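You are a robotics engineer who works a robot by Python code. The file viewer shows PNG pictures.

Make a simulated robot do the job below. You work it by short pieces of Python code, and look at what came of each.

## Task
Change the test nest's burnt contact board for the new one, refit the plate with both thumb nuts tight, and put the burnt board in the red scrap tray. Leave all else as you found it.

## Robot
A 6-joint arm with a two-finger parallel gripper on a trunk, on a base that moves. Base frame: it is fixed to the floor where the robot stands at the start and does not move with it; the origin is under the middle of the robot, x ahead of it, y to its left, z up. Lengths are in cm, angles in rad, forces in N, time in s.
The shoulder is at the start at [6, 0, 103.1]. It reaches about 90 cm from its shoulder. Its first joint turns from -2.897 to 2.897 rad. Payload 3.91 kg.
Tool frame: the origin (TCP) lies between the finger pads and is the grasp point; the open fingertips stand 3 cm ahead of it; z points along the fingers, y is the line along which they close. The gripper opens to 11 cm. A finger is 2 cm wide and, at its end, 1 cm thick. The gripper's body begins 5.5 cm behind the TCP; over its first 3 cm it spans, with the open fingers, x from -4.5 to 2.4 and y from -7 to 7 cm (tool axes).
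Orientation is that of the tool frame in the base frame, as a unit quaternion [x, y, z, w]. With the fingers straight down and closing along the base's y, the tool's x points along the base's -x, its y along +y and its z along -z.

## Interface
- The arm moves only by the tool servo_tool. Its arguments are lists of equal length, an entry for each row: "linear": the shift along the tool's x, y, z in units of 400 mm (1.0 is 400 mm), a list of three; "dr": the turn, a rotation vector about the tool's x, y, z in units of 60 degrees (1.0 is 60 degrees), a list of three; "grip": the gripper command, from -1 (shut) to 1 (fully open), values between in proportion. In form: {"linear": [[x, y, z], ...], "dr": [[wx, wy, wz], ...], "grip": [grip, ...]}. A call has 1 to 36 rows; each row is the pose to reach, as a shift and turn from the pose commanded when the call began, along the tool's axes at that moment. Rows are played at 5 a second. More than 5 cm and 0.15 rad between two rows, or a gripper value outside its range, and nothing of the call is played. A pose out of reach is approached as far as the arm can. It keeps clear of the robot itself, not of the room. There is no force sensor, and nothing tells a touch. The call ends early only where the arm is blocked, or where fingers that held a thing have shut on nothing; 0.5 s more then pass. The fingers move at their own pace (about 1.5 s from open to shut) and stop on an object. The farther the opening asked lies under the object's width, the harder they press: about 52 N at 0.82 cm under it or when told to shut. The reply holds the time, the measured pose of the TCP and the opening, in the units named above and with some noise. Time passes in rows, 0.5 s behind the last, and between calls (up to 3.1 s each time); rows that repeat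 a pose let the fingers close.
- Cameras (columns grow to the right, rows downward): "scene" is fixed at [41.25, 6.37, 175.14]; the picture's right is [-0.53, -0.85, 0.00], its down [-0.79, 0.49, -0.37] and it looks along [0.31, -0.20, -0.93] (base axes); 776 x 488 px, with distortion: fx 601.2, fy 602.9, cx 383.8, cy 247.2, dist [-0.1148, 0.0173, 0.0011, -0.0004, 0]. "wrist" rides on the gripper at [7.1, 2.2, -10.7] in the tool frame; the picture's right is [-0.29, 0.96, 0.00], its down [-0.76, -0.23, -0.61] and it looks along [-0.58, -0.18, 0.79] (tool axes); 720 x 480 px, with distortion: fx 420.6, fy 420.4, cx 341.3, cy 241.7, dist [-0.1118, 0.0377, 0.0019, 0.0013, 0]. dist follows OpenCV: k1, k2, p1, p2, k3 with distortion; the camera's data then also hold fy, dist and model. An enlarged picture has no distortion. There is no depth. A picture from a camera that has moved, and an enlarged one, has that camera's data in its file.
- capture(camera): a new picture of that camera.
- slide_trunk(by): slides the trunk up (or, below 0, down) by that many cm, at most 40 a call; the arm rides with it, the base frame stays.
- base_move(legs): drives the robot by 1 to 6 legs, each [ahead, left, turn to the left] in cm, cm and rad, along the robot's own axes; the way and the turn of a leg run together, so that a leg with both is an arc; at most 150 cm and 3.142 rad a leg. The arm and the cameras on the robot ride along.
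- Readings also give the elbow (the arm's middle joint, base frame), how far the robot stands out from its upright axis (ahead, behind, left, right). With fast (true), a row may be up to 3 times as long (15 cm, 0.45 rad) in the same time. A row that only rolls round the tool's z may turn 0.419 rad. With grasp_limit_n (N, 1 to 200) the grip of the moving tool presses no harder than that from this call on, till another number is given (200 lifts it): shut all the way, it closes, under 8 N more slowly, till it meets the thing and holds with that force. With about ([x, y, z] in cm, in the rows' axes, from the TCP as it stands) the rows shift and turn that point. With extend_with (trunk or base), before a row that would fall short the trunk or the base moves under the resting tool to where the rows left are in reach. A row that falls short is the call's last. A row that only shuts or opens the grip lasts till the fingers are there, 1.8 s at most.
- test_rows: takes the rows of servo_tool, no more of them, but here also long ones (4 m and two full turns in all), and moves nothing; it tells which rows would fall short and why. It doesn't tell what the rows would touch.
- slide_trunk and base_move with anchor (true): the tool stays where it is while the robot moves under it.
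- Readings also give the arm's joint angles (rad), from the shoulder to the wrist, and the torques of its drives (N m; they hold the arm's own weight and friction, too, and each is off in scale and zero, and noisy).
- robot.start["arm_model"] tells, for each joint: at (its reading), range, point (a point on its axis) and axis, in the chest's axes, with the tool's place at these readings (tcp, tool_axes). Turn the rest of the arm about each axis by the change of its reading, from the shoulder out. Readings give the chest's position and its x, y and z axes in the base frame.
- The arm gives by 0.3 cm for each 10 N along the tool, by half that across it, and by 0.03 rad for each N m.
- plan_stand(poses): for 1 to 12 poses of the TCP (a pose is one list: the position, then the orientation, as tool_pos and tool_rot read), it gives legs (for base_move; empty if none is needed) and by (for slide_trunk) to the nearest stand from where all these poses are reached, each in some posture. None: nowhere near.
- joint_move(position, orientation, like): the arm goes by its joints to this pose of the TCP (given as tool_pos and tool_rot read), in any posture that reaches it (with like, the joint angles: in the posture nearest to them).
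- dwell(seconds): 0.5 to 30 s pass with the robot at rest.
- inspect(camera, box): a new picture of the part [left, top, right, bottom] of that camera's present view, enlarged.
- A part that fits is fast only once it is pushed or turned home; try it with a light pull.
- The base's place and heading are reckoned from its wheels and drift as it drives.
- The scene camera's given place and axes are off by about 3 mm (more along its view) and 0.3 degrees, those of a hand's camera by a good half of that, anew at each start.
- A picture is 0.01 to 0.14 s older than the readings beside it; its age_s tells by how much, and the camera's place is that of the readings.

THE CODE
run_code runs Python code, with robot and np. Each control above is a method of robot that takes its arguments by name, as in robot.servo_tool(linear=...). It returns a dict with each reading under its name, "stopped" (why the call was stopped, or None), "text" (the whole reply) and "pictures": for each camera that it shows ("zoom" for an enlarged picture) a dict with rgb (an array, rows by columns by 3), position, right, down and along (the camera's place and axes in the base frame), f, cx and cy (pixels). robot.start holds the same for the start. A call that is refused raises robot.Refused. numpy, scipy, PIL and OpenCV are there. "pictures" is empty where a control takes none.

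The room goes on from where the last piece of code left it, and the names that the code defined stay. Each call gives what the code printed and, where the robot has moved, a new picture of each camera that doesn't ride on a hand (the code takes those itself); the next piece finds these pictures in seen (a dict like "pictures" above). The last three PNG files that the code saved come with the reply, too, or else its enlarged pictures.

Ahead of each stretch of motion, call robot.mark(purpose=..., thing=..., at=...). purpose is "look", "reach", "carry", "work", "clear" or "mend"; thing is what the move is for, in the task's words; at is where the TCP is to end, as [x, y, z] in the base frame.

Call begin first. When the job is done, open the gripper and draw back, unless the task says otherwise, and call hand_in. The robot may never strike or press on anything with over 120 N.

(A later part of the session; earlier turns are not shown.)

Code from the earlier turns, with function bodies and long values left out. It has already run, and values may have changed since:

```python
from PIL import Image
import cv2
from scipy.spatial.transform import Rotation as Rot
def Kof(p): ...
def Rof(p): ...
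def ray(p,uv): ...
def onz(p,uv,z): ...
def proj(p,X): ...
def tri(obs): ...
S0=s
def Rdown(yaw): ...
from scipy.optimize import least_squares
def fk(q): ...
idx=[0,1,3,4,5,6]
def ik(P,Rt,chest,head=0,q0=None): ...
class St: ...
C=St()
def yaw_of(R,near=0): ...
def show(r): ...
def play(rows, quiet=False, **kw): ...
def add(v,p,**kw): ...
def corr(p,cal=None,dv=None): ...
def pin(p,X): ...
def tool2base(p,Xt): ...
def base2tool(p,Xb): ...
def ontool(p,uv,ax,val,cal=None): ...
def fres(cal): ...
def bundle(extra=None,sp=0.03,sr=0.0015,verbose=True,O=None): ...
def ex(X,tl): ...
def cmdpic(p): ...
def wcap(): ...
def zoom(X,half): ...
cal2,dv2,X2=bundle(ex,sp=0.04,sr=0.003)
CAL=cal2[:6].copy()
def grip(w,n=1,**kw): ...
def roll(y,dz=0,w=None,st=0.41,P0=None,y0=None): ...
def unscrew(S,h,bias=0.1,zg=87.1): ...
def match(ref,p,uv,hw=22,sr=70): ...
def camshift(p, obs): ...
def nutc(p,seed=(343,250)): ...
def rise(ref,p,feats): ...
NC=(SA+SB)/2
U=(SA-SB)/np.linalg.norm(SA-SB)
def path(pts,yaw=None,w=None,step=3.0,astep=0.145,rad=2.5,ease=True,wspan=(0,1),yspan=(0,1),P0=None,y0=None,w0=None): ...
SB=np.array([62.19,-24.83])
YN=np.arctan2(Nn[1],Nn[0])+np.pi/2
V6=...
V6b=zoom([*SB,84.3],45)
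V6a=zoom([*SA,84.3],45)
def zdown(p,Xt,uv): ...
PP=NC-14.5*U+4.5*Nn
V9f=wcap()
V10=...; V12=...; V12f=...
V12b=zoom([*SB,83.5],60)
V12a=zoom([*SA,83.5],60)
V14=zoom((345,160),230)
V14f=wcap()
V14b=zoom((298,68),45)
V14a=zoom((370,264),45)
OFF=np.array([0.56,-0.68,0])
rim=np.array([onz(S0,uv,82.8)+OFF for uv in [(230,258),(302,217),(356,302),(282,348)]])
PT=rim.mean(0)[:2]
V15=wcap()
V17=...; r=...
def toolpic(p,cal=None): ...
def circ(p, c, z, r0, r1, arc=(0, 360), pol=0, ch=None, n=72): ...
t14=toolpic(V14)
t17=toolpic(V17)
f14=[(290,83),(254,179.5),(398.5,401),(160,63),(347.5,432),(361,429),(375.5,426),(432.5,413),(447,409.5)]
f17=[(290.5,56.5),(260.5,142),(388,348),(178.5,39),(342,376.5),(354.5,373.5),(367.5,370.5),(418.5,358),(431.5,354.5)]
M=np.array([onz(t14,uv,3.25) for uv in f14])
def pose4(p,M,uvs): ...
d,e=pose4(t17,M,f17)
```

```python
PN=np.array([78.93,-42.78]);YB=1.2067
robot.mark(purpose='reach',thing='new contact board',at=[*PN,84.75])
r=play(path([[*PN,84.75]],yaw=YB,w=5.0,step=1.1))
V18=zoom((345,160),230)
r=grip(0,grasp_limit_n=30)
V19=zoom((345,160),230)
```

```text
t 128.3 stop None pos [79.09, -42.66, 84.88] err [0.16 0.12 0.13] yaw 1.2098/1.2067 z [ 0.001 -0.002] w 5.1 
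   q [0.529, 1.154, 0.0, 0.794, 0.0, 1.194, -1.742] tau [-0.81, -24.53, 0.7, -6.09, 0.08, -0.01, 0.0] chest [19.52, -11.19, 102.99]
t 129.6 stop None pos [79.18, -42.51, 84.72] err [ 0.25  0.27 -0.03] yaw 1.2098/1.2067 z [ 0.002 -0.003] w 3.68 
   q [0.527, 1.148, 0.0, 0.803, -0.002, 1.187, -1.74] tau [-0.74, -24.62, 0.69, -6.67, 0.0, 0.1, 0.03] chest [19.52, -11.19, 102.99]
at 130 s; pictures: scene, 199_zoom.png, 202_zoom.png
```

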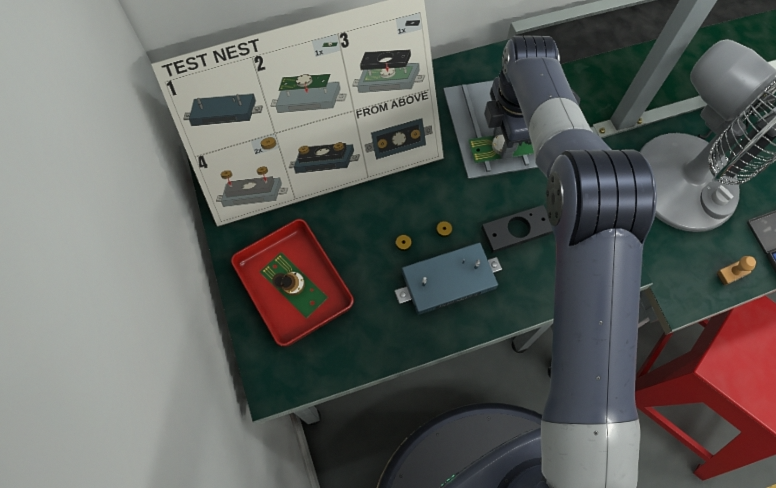

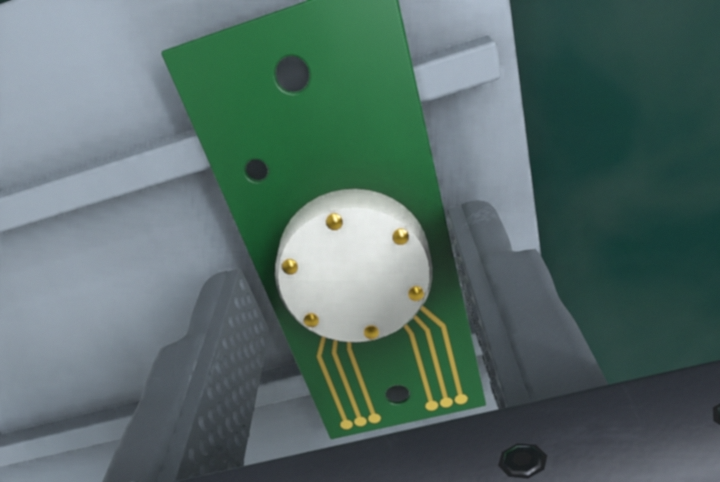

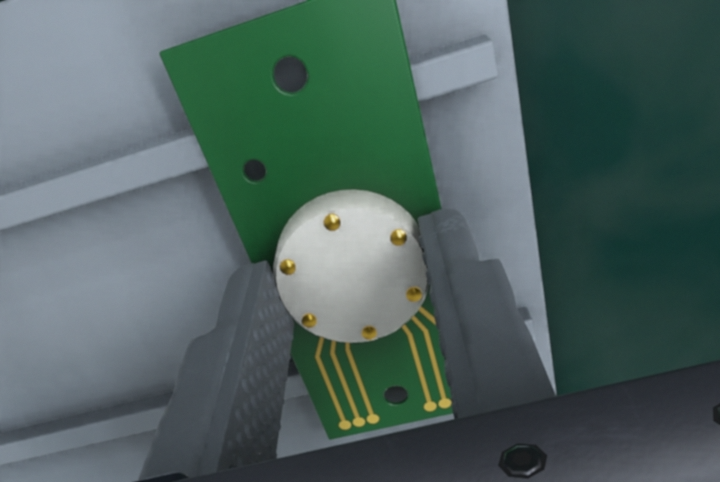

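```python
f19=[(290.5,74.5),(254.5,171),(396,395.5),(161,53),(345,425),(359,422),(373,419),(430.5,406.5),(445,403)]
d19,e=pose4(toolpic(V19),M,f19);print(d19,e)
yaw=YN+d19[3];P=np.r_[NC,89.2]-Rdown(yaw).apply(d19[:3]);print(P,yaw)
robot.mark(purpose='carry',thing='new contact board',at=[P[0],P[1],85.55])
r=play(path([[*PN,91],[P[0],P[1],91],P],yaw=yaw,rad=2.5,step=3.2,yspan=(0.15,0.9)))
V20=zoom((345,160),230);V20f=wcap();V20b=zoom((298,68),45);V20a=zoom((370,264),45);V20c=zoom((300,60),130)
for i,p in enumerate([V20,V20b,V20a]): Image.fromarray(p['rgb']).save(f'a{i}.png')
```

```text
[0.124 0.012 0.172 0.008] 1.1173987702030104
[ 63.254 -20.249  89.372] 1.3499901594290629
t 133.7 stop None pos [63.35, -20.0, 89.41] err [0.096 0.249 0.038] yaw 1.3554/1.3500 z [ 0.001 -0.002] w 3.67 
   q [0.23, 0.562, 0.0, 1.777, 0.0, 0.801, -1.587] tau [-0.07, -15.29, 0.72, -5.04, 0.04, 0.12, -0.09] chest [19.4, -11.09, 103.01]
at 134 s; pictures: scene, a0.png, a1.png, a2.png
```

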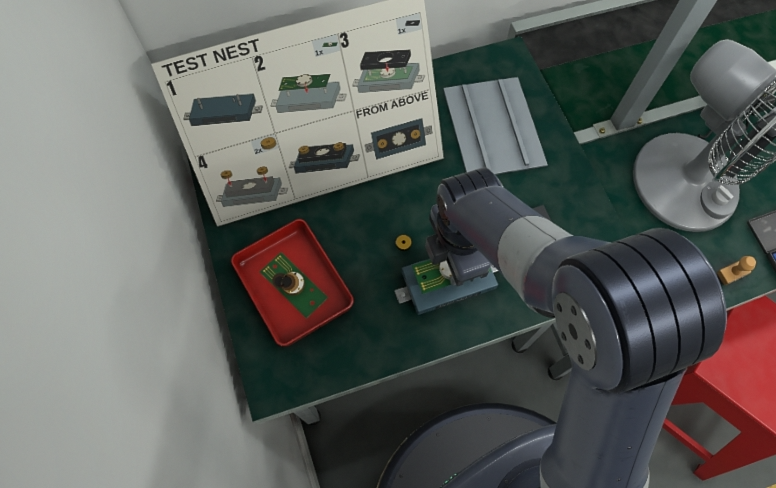

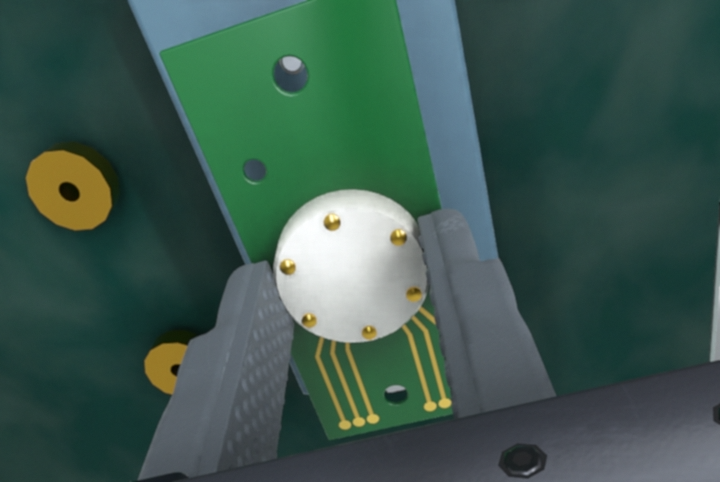

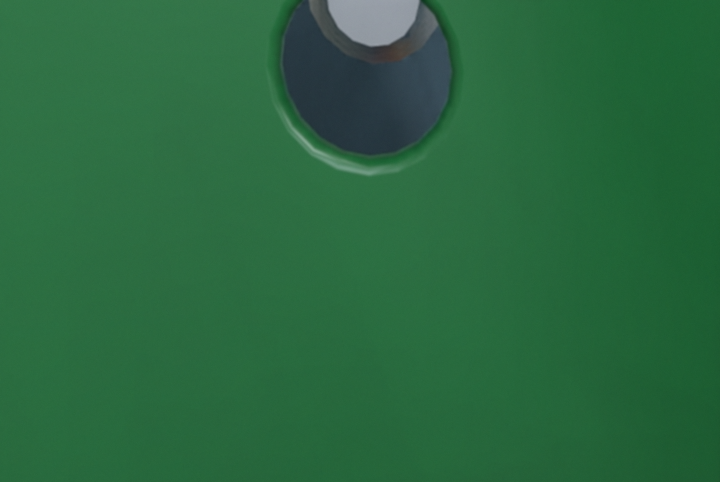

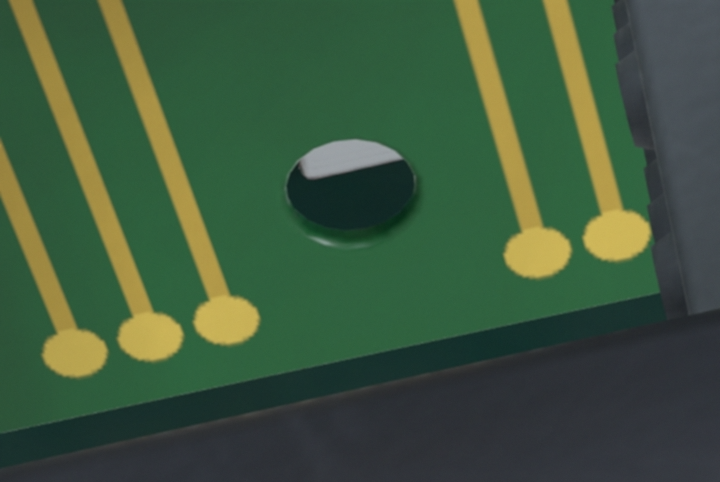

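```python
V20b=zoom((298,45),45)
V20d=zoom((110,200),110);V20e=zoom((200,40),60)
print(zoom((298,68),45)['f'])
im=np.hstack([V14f['rgb'][:300,:520],V20f['rgb'][:300,:520]]);im2=np.hstack([V12f['rgb'][:300,:520],V9f['rgb'][:300,:520]])
Image.fromarray(np.vstack([im,im2])).resize((1560,900),Image.LANCZOS).save('a0.png')
Image.fromarray(V20b['rgb']).save('a1.png');Image.fromarray(V12a['rgb']).save('a2.png')
```

```text
3122.8
at 134 s; pictures: a0.png, a1.png, a2.png
```

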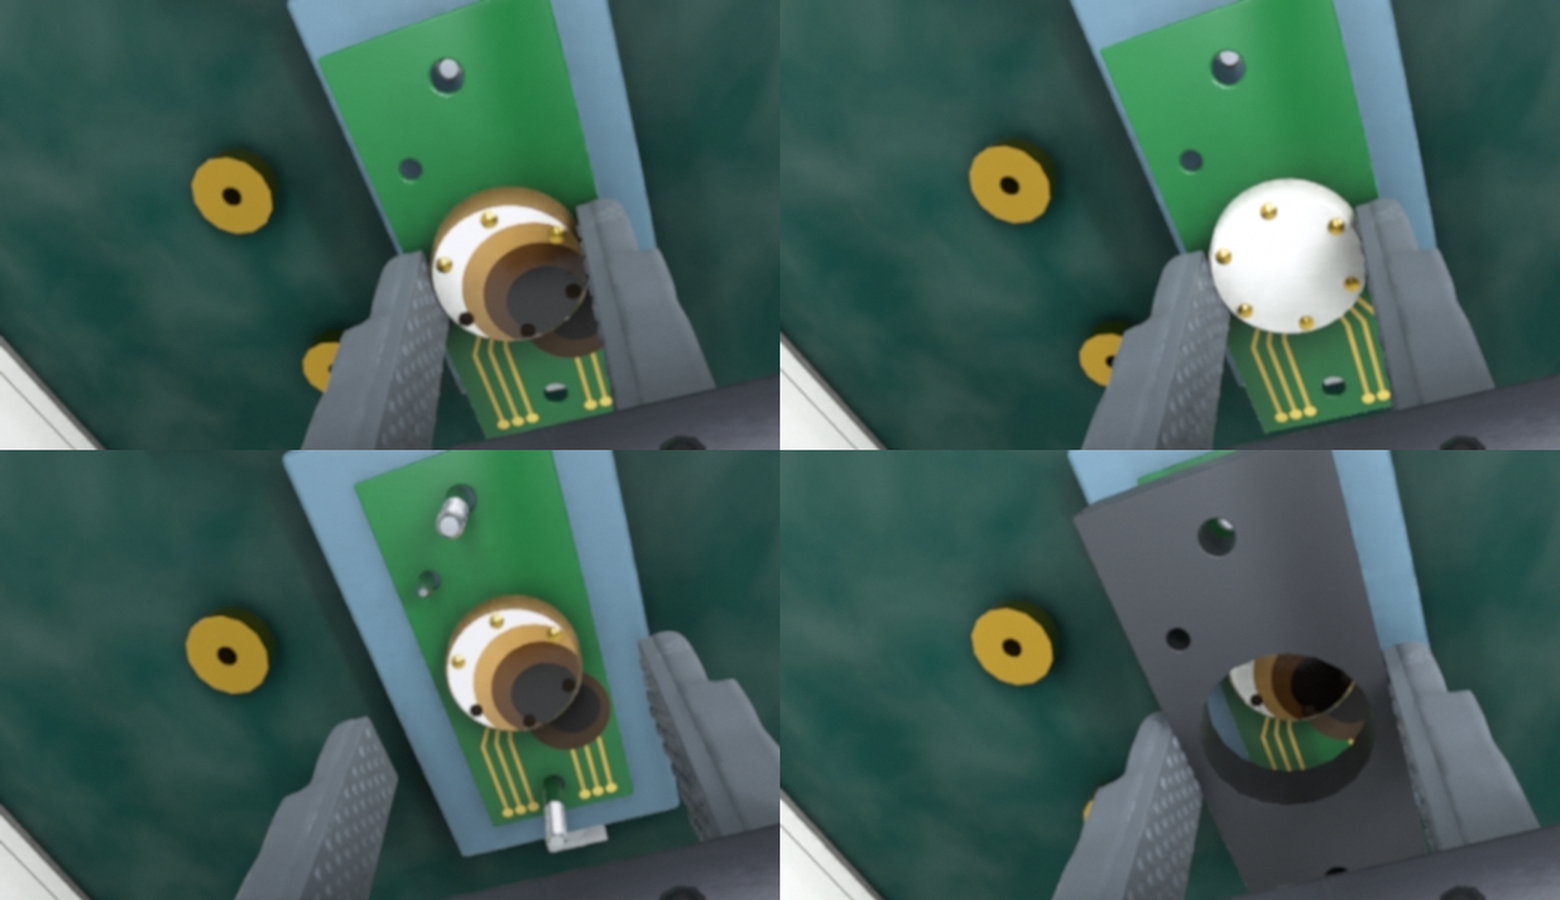

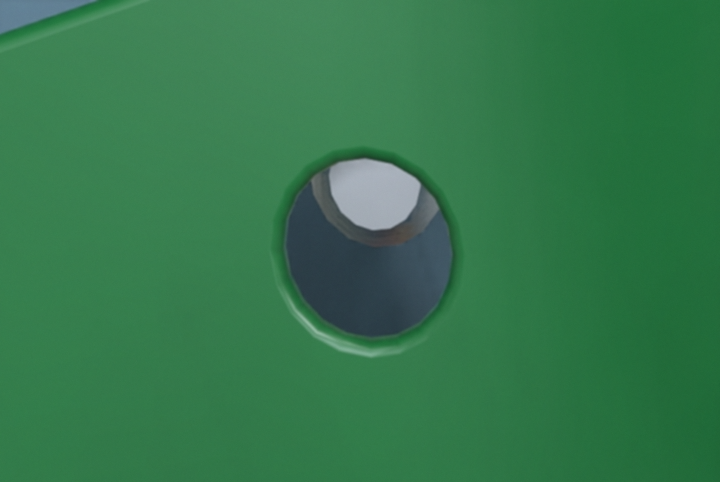

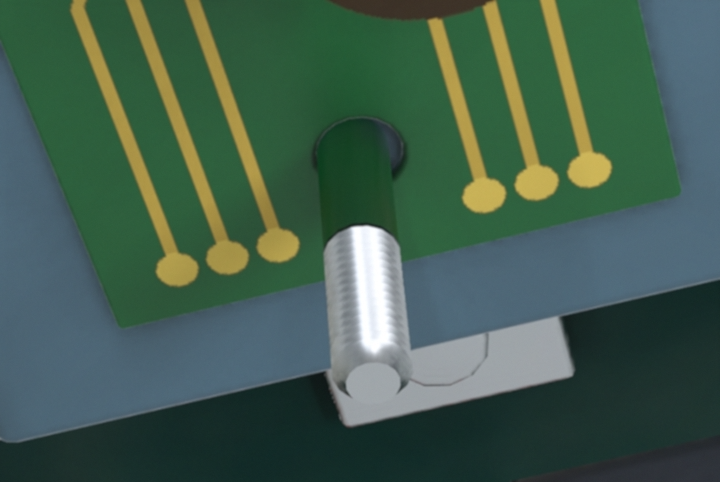

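```python
NM={'A':X2['A'].copy(),'B':X2['B'].copy()}
def vpose(obs,sp=0.12,sr=0.003,sy=0.003):
    def f(d): return np.r_[np.concatenate([(pin(corr(p,CAL,d),NM[n])[0]-uv)/(p['f']/2000) for p,n,uv in obs]),d[:3]/sp,d[3:5]/sr,d[5]/sy]
    r=least_squares(f,np.zeros(6));return r.x,round(2*r.cost,1)
def intool(p,d,Xw): return Rot.from_quat(p['tq']).inv().apply(Rot.from_rotvec(d[3:]).inv().apply(np.array(Xw)-p['tp']-d[:3]))
d6,c=vpose([(V6b,'B',(336.5,296.5)),(V6a,'A',(357.5,341))]);print(d6,c)
d12,c=vpose([(V12b,'B',(351.5,311)),(V12a,'A',(373,384))]);print(d12,c)
NM['t']=onz(corr(V12a,CAL,d12),(344,427),80.3);NM['n']=onz(corr(V12,CAL,d12),(66.5,212),81.2);print(NM,onz(corr(V6a,CAL,d6),(331,435),80.3),onz(corr(V6,CAL,d6),(81,204.5),81.2))
d14,c=vpose([(V14b,'B',(371,66)),(V14a,'t',(317,215)),(V14,'n',(72,202.5))]);print(d14,c)
print('ref studs',intool(V14,d14,NM['B']),intool(V14,d14,NM['A']),'holes',M[0],M[2])
d20,c=vpose([(V20b,'B',(375,180)),(V20a,'t',(304,180)),(V20,'n',(69,191))]);print(d20,c)
Mn=Rot.from_euler('z',d19[3]).apply(M)+d19[:3]
print('studs',intool(V20,d20,NM['B']),intool(V20,d20,NM['A']),'holes',Mn[0],Mn[2])
def pose6(p,M,uvs):
    c=M.mean(0)
    f=least_squares(lambda x:np.r_[(pin(p,Rot.from_rotvec(x[3:]).apply(M-c)+c+x[:3])-np.array(uvs)).ravel()/0.3,x[3:5]/0.02],np.zeros(6));x=f.x
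    return x,np.abs(f.fun).max()*0.3,Rot.from_rotvec(x[3:]).apply(M-c)+c+x[:3]
x,e,Mn6=pose6(toolpic(V20),M,f19);print(x,e,Mn6[[0,2]])
for p,c0 in((V14b,M[0]),(V14a,M[2]),(V20b,Mn6[0]),(V20a,Mn6[2])): print(circ(toolpic(p),c0,c0[2]+0.08,0.28,0.42,ch=(-1,2,-1),pol=1))
```

```text
[-0.024 -0.009 -0.011  0.     0.    -0.   ] 0.1
[ 0.045 -0.062  0.005 -0.    -0.    -0.   ] 0.4
{'A': array([ 64.268, -15.904,  85.227]), 'B': array([ 62.196, -24.825,  85.223]), 't': array([ 66.444, -11.726,  80.3  ]), 'n': array([ 71.046, -24.638,  81.2  ])} [ 66.418 -11.721  80.3  ] [ 70.996 -24.636  81.2  ]
[-0.003  0.001  0.068 -0.001 -0.     0.001] 0.8
ref studs [ 4.567 -0.012  4.05 ] [-4.591 -0.021  4.035] holes [4.563 0.02  3.25 ] [-4.582  0.023  3.25 ]
[ 0.063  0.103 -0.011  0.001 -0.001  0.002] 1.9
studs [4.815 0.081 4.132] [-4.342 -0.008  4.139] holes [4.687 0.067 3.422] [-4.458 -0.     3.422]
[ 0.135  0.001  0.154 -0.006  0.005  0.008] 1.057992865967833 [[ 4.692  0.076  3.37 ]
 [-4.453  0.002  3.412]]
(array([ 4.553, -0.002,  3.33 ]), np.float64(0.355), 0.0026)
(array([-4.617, -0.004,  3.33 ]), np.float64(0.334), 0.0073)
(array([4.679, 0.057, 3.45 ]), np.float64(0.353), 0.002)
(array([-4.488, -0.025,  3.492]), np.float64(0.335), 0.0081)
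at 134 s; pictures: none, as the robot has not moved
```

```python
P=C.P+C.R.apply([0.12,0.015,0.45])
r=play(path([P],step=0.3))
V21=zoom((345,160),230);V21b=zoom((298,45),45);V21a=zoom((370,264),45)
```

```text
t 134.4 stop None pos [63.3, -20.25, 89.07] err [0.087 0.113 0.148] yaw 1.3554/1.3500 z [ 0.001 -0.002] w 3.67 
   q [0.236, 0.574, 0.0, 1.777, 0.002, 0.789, -1.59] tau [-0.25, -15.02, 0.75, -4.42, 0.03, 0.0, -0.04] chest [19.41, -11.1, 103.01]
at 134 s; pictures: scene, 225_zoom.png, 227_zoom.png, 229_zoom.png
```

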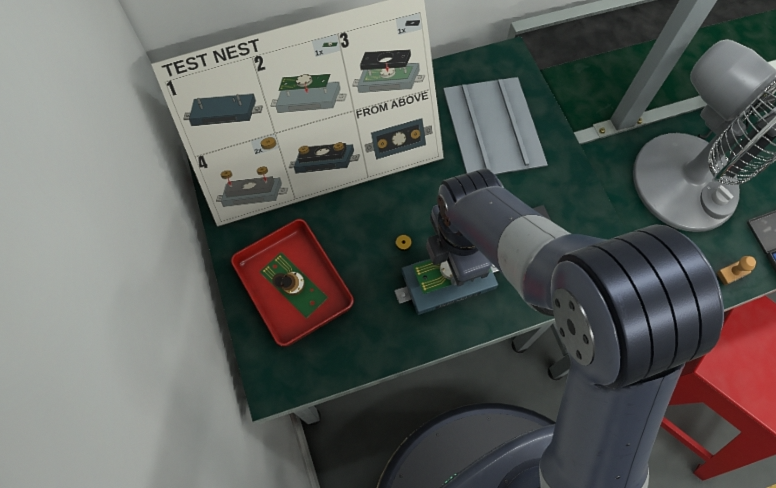

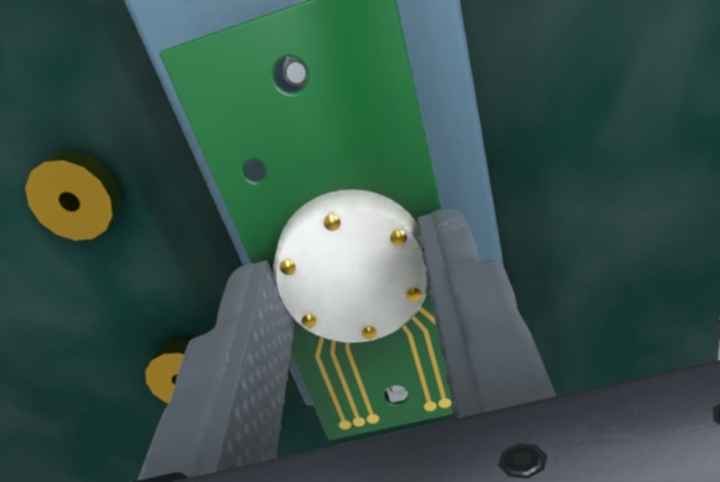

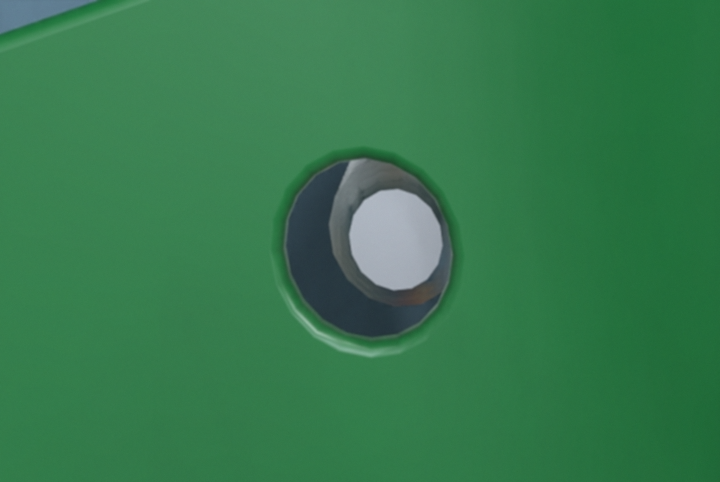

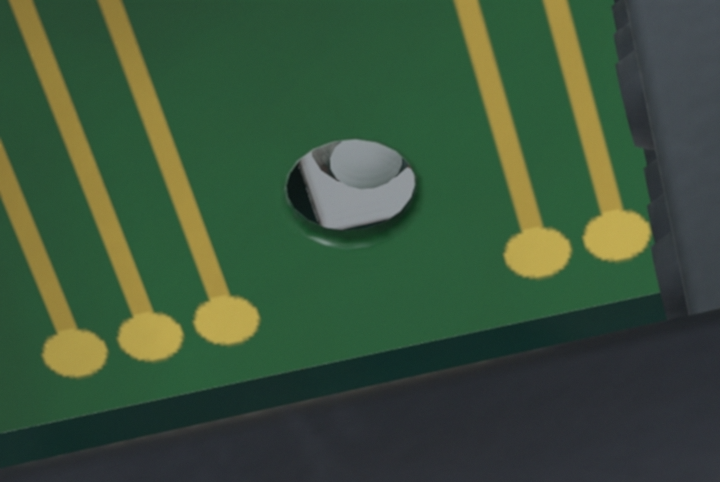

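```python
d21,c=vpose([(V21b,'B',(396,239)),(V21a,'A',(366,163)),(V21,'n',(69,201.5))]);print(d21,c)
sb,sa=intool(V21,d21,NM['B']),intool(V21,d21,NM['A']);print(sb,sa)
off=((sb-[4.679,0.057,0])+(sa-[-4.475,-0.025,0]))/2;print(off)
assert np.abs(off[:2]).max()<0.13
P=C.P+C.R.apply([off[0]*0.7,off[1]*0.8,0])
r=play([(P-[0,0,z],C.yaw,0) for z in (0.1,0.3,0.55,0.9,1.3)])
V22=zoom((345,160),230);V22b=zoom((298,55),45)
```

```text
[ 0.14   0.033 -0.014  0.    -0.     0.001] 1.7
[4.64  0.15  3.683] [-4.517  0.07   3.683]
[-0.041  0.094  3.683]
t 135.7 stop None pos [63.31, -20.15, 87.78] err [0.164 0.168 0.158] yaw 1.3554/1.3500 z [ 0.001 -0.002] w 3.67 
   q [0.236, 0.599, 0.0, 1.791, 0.002, 0.749, -1.592] tau [-0.32, -15.87, 0.65, -3.87, 0.09, 0.06, -0.07] chest [19.41, -11.1, 103.01]
at 136 s; pictures: scene, 233_zoom.png, 235_zoom.png
```

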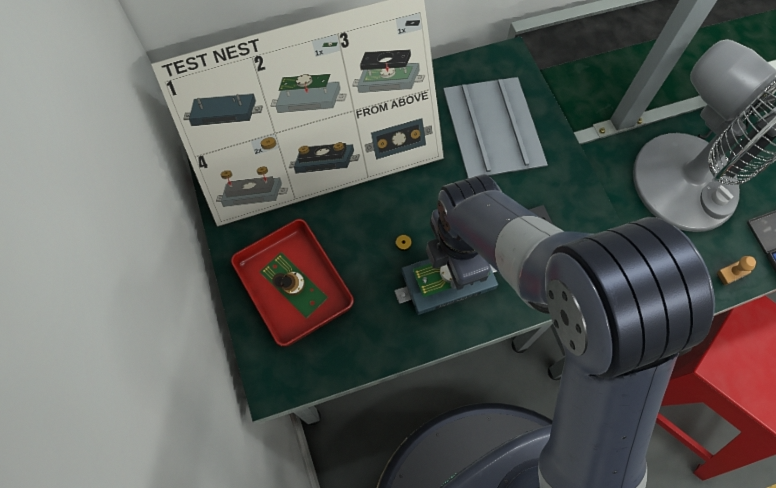

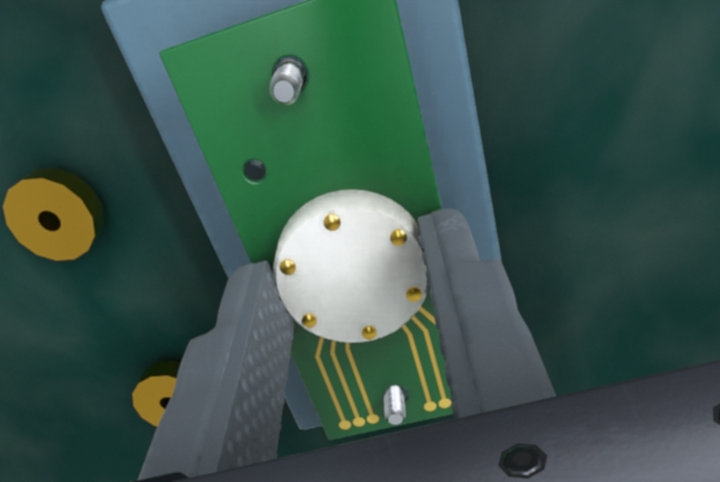

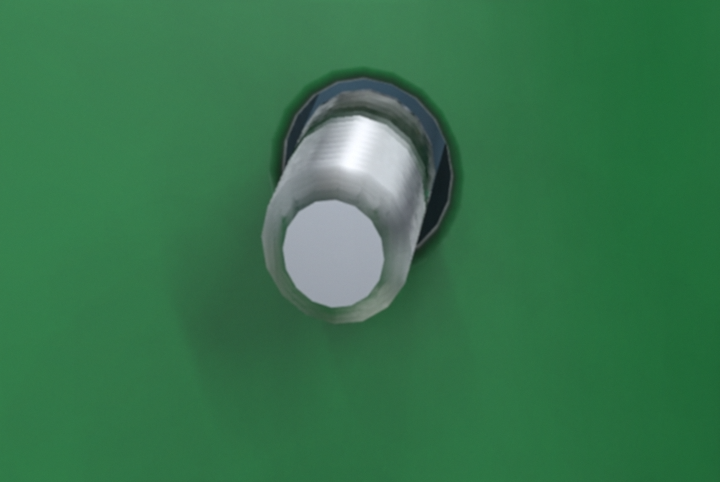

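```python
r=play(path([[C.P[0],C.P[1],85.6]],step=0.55))
V23=zoom((345,160),230);V23b=zoom((290,80),80)
```

```text
t 137.2 stop None pos [63.3, -20.06, 85.83] err [0.154 0.258 0.23 ] yaw 1.3554/1.3500 z [ 0.003 -0.   ] w 3.67 
   q [0.234, 0.648, 0.0, 1.794, 0.002, 0.695, -1.59] tau [-0.21, -15.32, 0.85, -3.7, 0.01, 0.17, -0.06] chest [19.4, -11.09, 103.01]
at 137 s; pictures: scene, 239_zoom.png, 241_zoom.png
```

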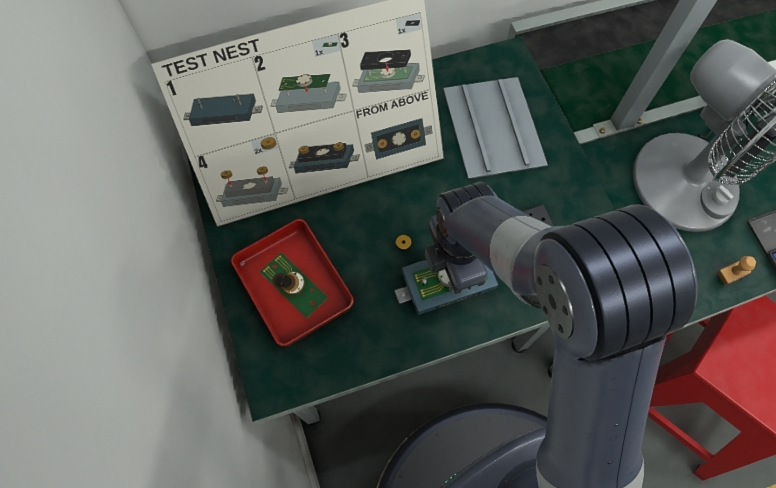

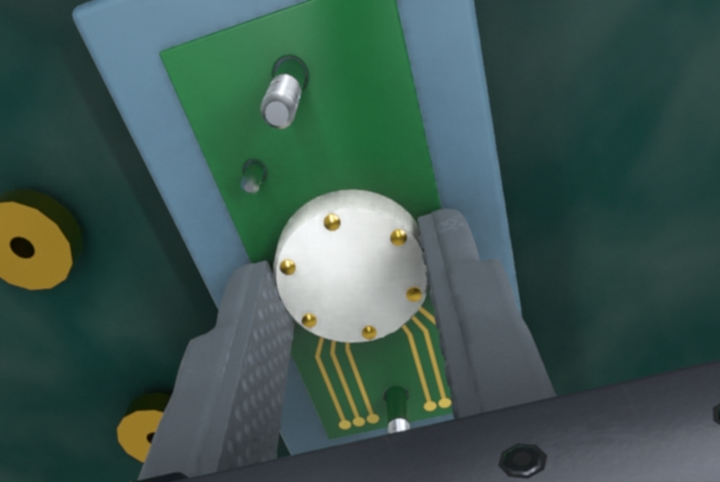

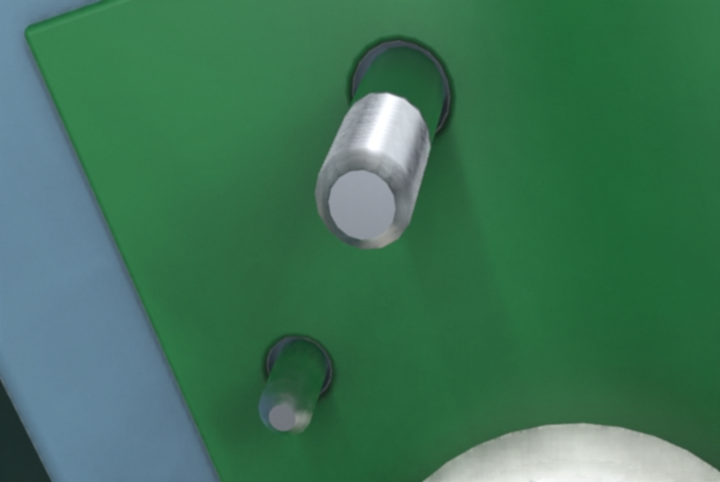

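```python
robot.mark(purpose='clear',thing='new contact board',at=C.P.tolist())
r=grip(5.2)
V24=zoom((345,160),230)
robot.mark(purpose='reach',thing='plate',at=[*PP,83.3])
r=play(path([[C.P[0],C.P[1],90.3],[*PP,90.3],[*PP,83.3]],yaw=YN,w=6.6,rad=2.5,step=2.8,wspan=(0.1,0.5)))
V25=zoom((345,160),230)
```

```text
t 137.7 stop None pos [63.35, -20.04, 85.78] err [0.204 0.278 0.18 ] yaw 1.3554/1.3500 z [ 0.003 -0.   ] w 5.17 
   q [0.234, 0.649, 0.0, 1.794, 0.0, 0.695, -1.588] tau [-0.5, -15.22, 0.74, -4.38, 0.04, 0.13, -0.06] chest [19.41, -11.1, 103.01]
t 140.7 stop None pos [64.45, -35.42, 83.24] err [ 0.135  0.09  -0.06 ] yaw 1.3454/1.3424 z [-0.001  0.004] w 6.57 
   q [0.557, 0.824, 0.0, 1.545, 0.007, 0.773, -1.909] tau [-0.69, -19.24, 0.72, -4.21, 0.02, 0.06, -0.01] chest [19.41, -11.14, 103.01]
at 141 s; pictures: scene, 245_zoom.png, 248_zoom.png
```

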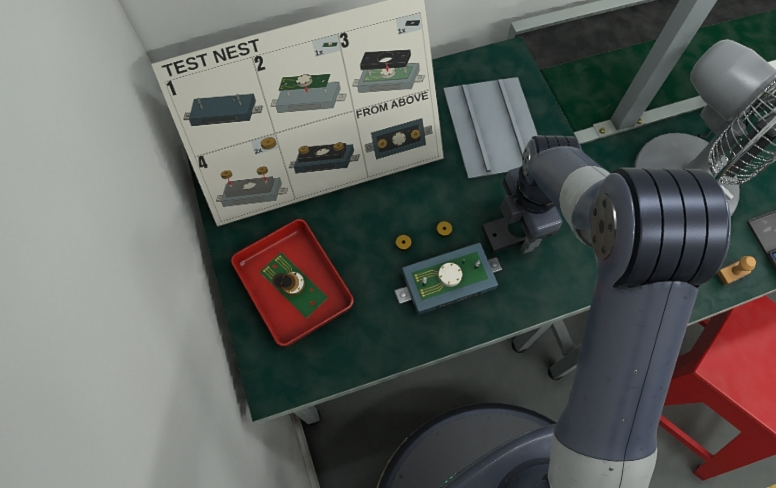

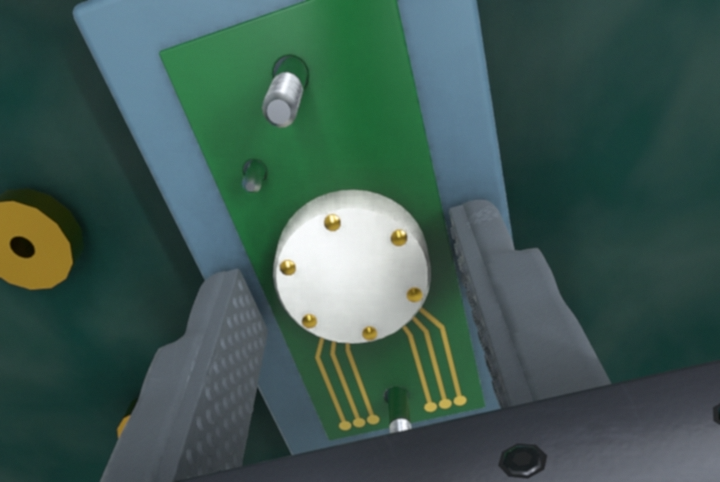

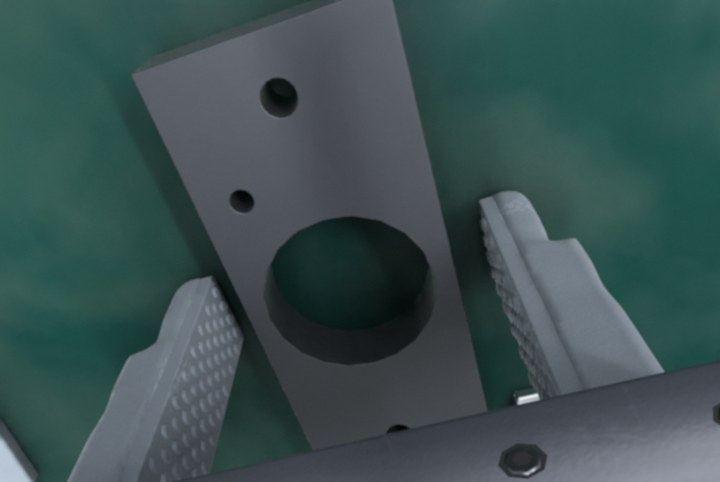

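```python
r=grip(0,grasp_limit_n=35)
V26=zoom((345,160),230)
fp=[(133,70),(280,94),(242.5,198.5)]
print([match(V10,V26,uv,sr=15)[0] for uv in fp+[(399,428)]])
P=np.r_[NC+[-0.09,-0.03],88.85]
robot.mark(purpose='carry',thing='plate',at=[P[0],P[1],85.6])
r=play(path([[*PP,90.5],[P[0],P[1],90.5],P],rad=2.2,step=2.8))
V27=zoom((345,160),230);V27f=wcap();V27b=zoom(tool2base(wcap(),[4.58,0,1.8]),45);V27c=zoom((300,60),130)
```

```text
t 141.9 stop None pos [64.46, -35.41, 83.26] err [ 0.145  0.1   -0.04 ] yaw 1.3454/1.3424 z [0.005 0.004] w 4.93 
   q [0.557, 0.822, 0.0, 1.546, 0.005, 0.77, -1.908] tau [-0.17, -18.8, 0.72, -4.83, 0.07, 0.12, -0.05] chest [19.42, -11.14, 103.01]
[array([134.048,  70.415]), array([280.996,  94.989]), array([243.502, 199.107]), array([399.199, 427.724])]
t 144.5 stop None pos [63.16, -20.22, 89.03] err [0.035 0.178 0.18 ] yaw 1.3454/1.3424 z [0.005 0.004] w 4.93 
   q [0.237, 0.571, 0.0, 1.784, 0.005, 0.784, -1.587] tau [0.08, -14.97, 0.63, -5.05, 0.0, 0.12, -0.08] chest [19.4, -11.09, 103.01]
at 144 s; pictures: scene, 255_zoom.png, 259_zoom.png, 261_zoom.png
```

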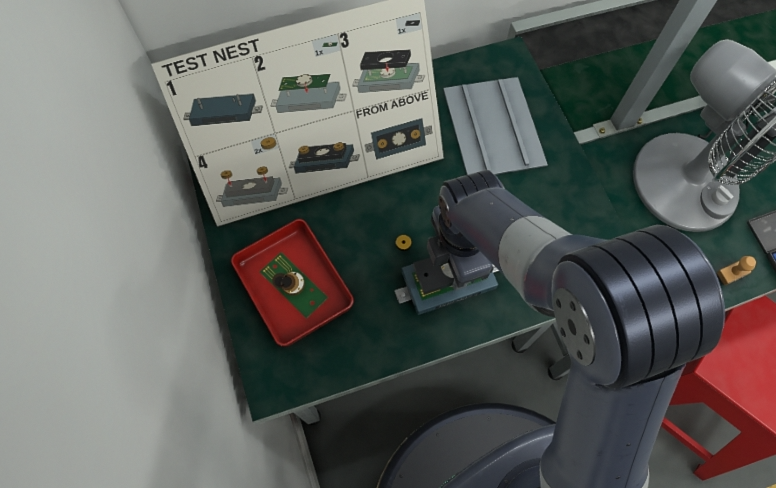

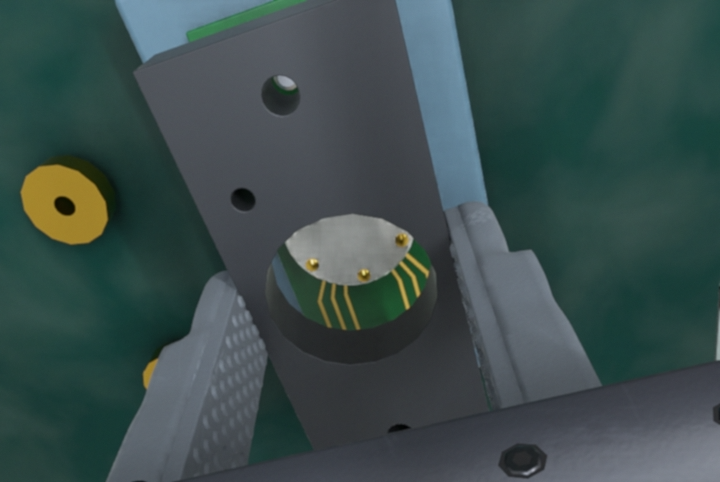

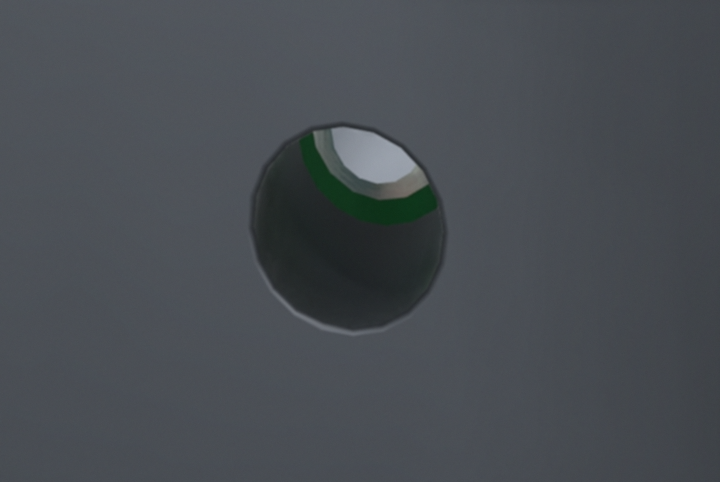

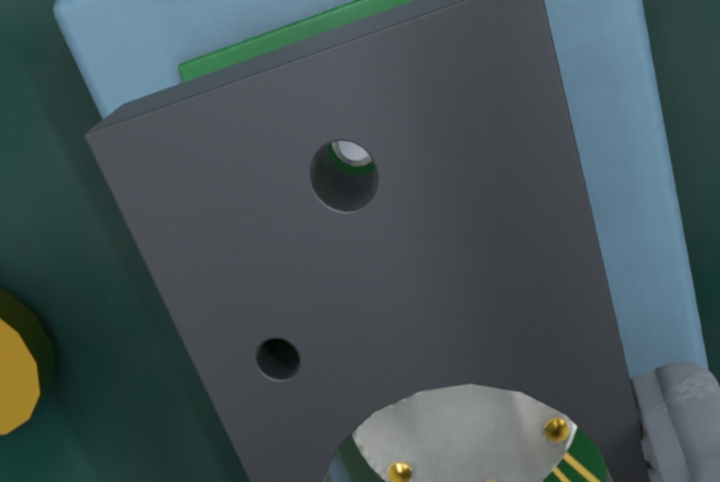

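```python
d24,c=vpose([(V24,'B',(279,111)),(V24,'n',(22,247))],sy=0.002);print(d24,c)
for n,uv in dict(d3=(309.5,321),d2=(369.5,333.5),d1=(414.5,295)).items(): NM[n]=onz(corr(V24,CAL,d24),uv,83.24);print(NM[n],X2[n])
d27,c=vpose([(V27b,'B',(377,133)),(V27,'n',(64.5,206)),(V27,'d3',(313.5,264.5)),(V27,'d2',(364,274.5)),(V27,'d1',(401.5,240))]);print(d27,c)
print(intool(V27,d27,NM['B']),intool(V27,d27,NM['A']))
t=toolpic(V27)
for z in (1.7,1.78):
    hb=circ(toolpic(V27b),(4.6,0),z,0.3,0.45,arc=(90,300));print(hb,onz(t,(134,70.5),z),onz(t,(398,0),z),onz(t,(440,208),z),onz(t,(313,449),z),onz(t,(487,411),z))
```

```text
[0.204 0.07  0.034 0.    0.    0.001] 3.4
[ 64.793 -19.902  83.24 ] [ 64.745 -19.897  83.27 ]
[ 63.658 -18.822  83.24 ] [ 63.588 -18.841  83.228]
[ 62.155 -19.274  83.24 ] [ 62.086 -19.298  83.231]
[ 0.069  0.073  0.054  0.007 -0.001 -0.003] 21.9
[ 4.633 -0.065  3.651] [-4.525 -0.035  3.707]
(array([4.692, 0.018, 1.7  ]), np.float64(0.369), 0.0011) [ 5.885 -2.421  1.7  ] [5.558 2.53  1.7  ] [1.627 2.433 1.7  ] [-4.296 -2.474  1.7  ] [-4.314  2.44   1.7  ]
(array([4.677, 0.004, 1.78 ]), np.float64(0.371), 0.001) [ 5.877 -2.451  1.78 ] [5.548 2.532 1.78 ] [1.592 2.434 1.78 ] [-4.37  -2.504  1.78 ] [-4.388  2.442  1.78 ]
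at 144 s; pictures: none, as the robot has not moved
```

```python
P=C.P+C.R.apply([-0.03,-0.035,0]);y=C.yaw+0.004
r=play([(P-[0,0,z],y,0) for z in (0.15,0.35,0.6,0.9)])
V28=zoom((345,160),230);V28b=zoom(tool2base(wcap(),[4.58,0,1.8]),45)
```

```text
t 145.6 stop None pos [63.24, -20.34, 88.09] err [0.074 0.036 0.14 ] yaw 1.3454/1.3464 z [0.003 0.002] w 4.93 
   q [0.239, 0.592, 0.0, 1.785, 0.007, 0.761, -1.59] tau [0.11, -14.71, 0.69, -4.22, -0.17, 0.0, -0.02] chest [19.41, -11.08, 103.01]
at 146 s; pictures: scene, 265_zoom.png, 268_zoom.png
```

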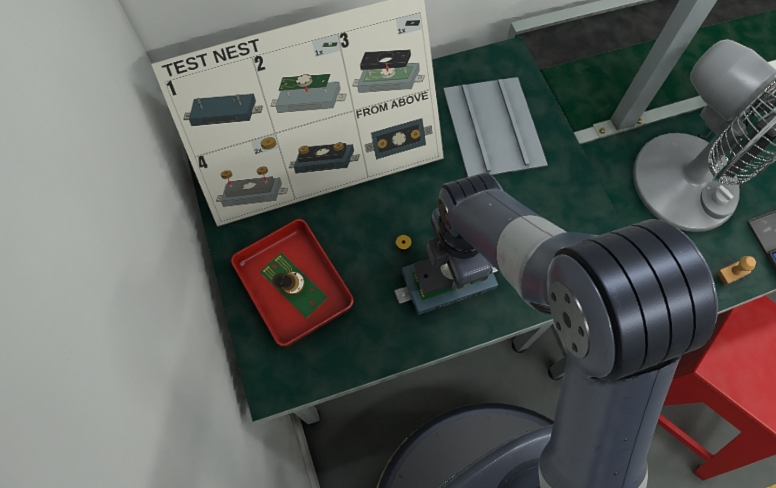

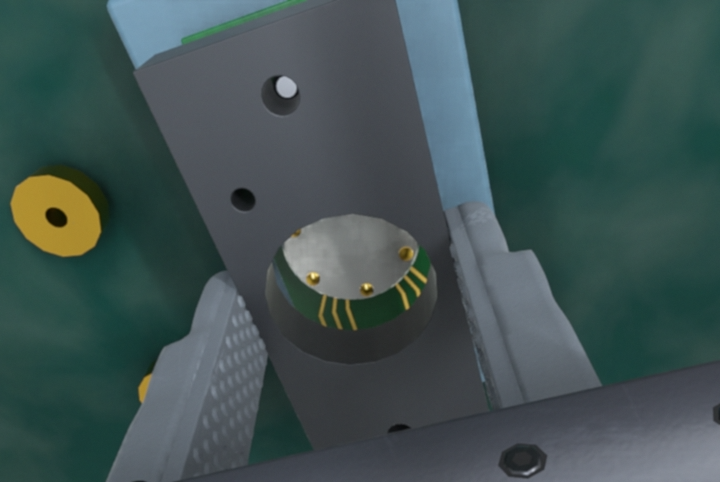

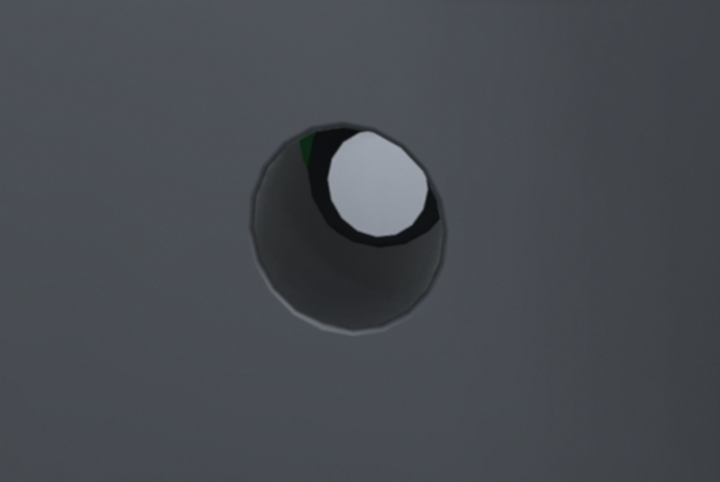

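```python
r=play(path([[C.P[0],C.P[1]+0.03,85.45]],step=0.6))
V29=zoom((345,160),230);V29b=zoom([*SB,84.3],45)
```

```text
t 147.2 stop None pos [63.21, -20.27, 86.69] err [0.044 0.076 1.24 ] yaw 1.3442/1.3464 z [0.01 0.  ] w 4.96 
   q [0.236, 0.625, 0.0, 1.791, 0.003, 0.717, -1.585] tau [-0.96, -2.48, 0.8, 0.47, 0.2, -0.71, -0.06] chest [19.27, -11.16, 102.99]
at 147 s; pictures: scene, 272_zoom.png, 274_zoom.png
```

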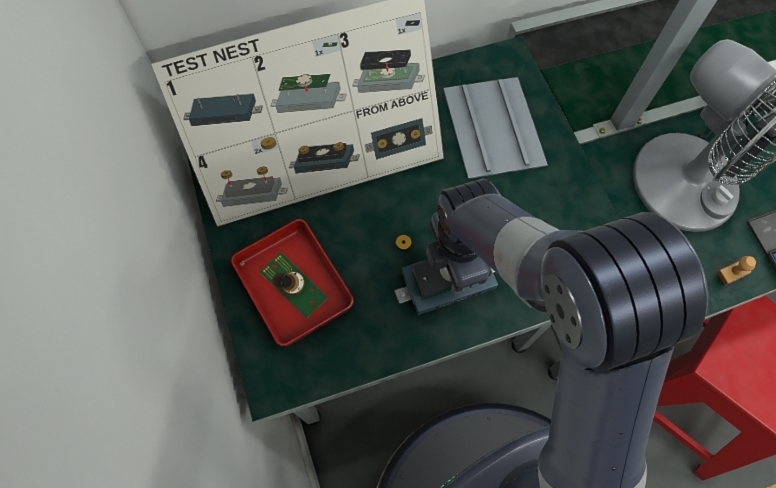

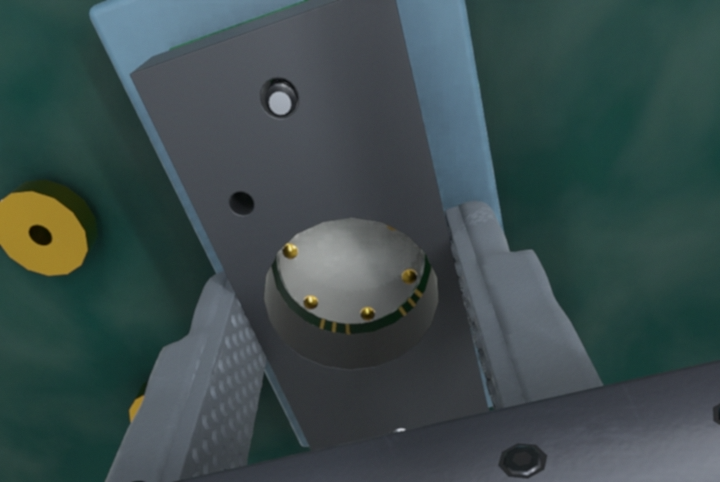

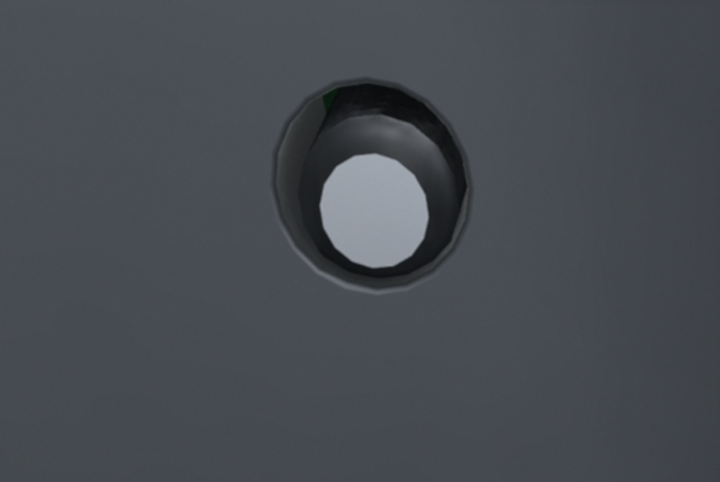

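```python
def wrench(q,dtau):
    p,R,_=fk(q);J=[]
    for i in idx:
        q2=np.array(q,float);q2[i]+=1e-4;p2,R2,_=fk(q2);J.append(np.r_[(p2-p)/100,Rot.from_matrix(R2@R.T).as_rotvec()]/1e-4)
    return np.linalg.solve(np.array(J),-np.array(dtau)[idx])
w=wrench(r['joint angles'],np.array(r['joint torques'])-[-0.35,-15.4,0.72,-4.3,0.03,0.06,-0.05]);print('wrench on hand',w,'tool',C.R.inv().apply(w[:3]),C.R.inv().apply(w[3:]))
t=toolpic(V23b);k=onz(t,(299,368),3.42);print('key',k,zdown(t,k,(282,416.5)))
t=toolpic(V23b);k=onz(t,(401,91),3.42);print('stud',k,zdown(t,k,(362,205)))
p=corr(V12a,CAL,d12)
for z in (83.4,83.6,83.8,84): print(z,pin(p,np.r_[NM['A'][:2]-0.3*U,z]))
V29c=zoom((335,180),75);V29k=zoom((262,122),30)
S29=robot.inspect(camera='scene',box=[390,235,510,320])['pictures']['zoom']
```

```text
wrench on hand [-5.389 -0.278 34.632 -0.022 -0.233 -0.01 ] tool [  1.47    5.192 -34.632] [ 0.232 -0.03   0.01 ]
key [ 3.009 -1.442  3.42 ] (array([1.048]), array([-0.576, -0.209]))
stud [4.699 0.066 3.42 ] (array([3.014]), array([-1.966, -0.711]))
83.4 [[349.931 206.044]]
83.6 [[351.239 221.15 ]]
83.8 [[352.569 236.502]]
84 [[353.92  252.108]]
at 147 s; pictures: 277_zoom.png, 279_zoom.png, 280_zoom.png
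```

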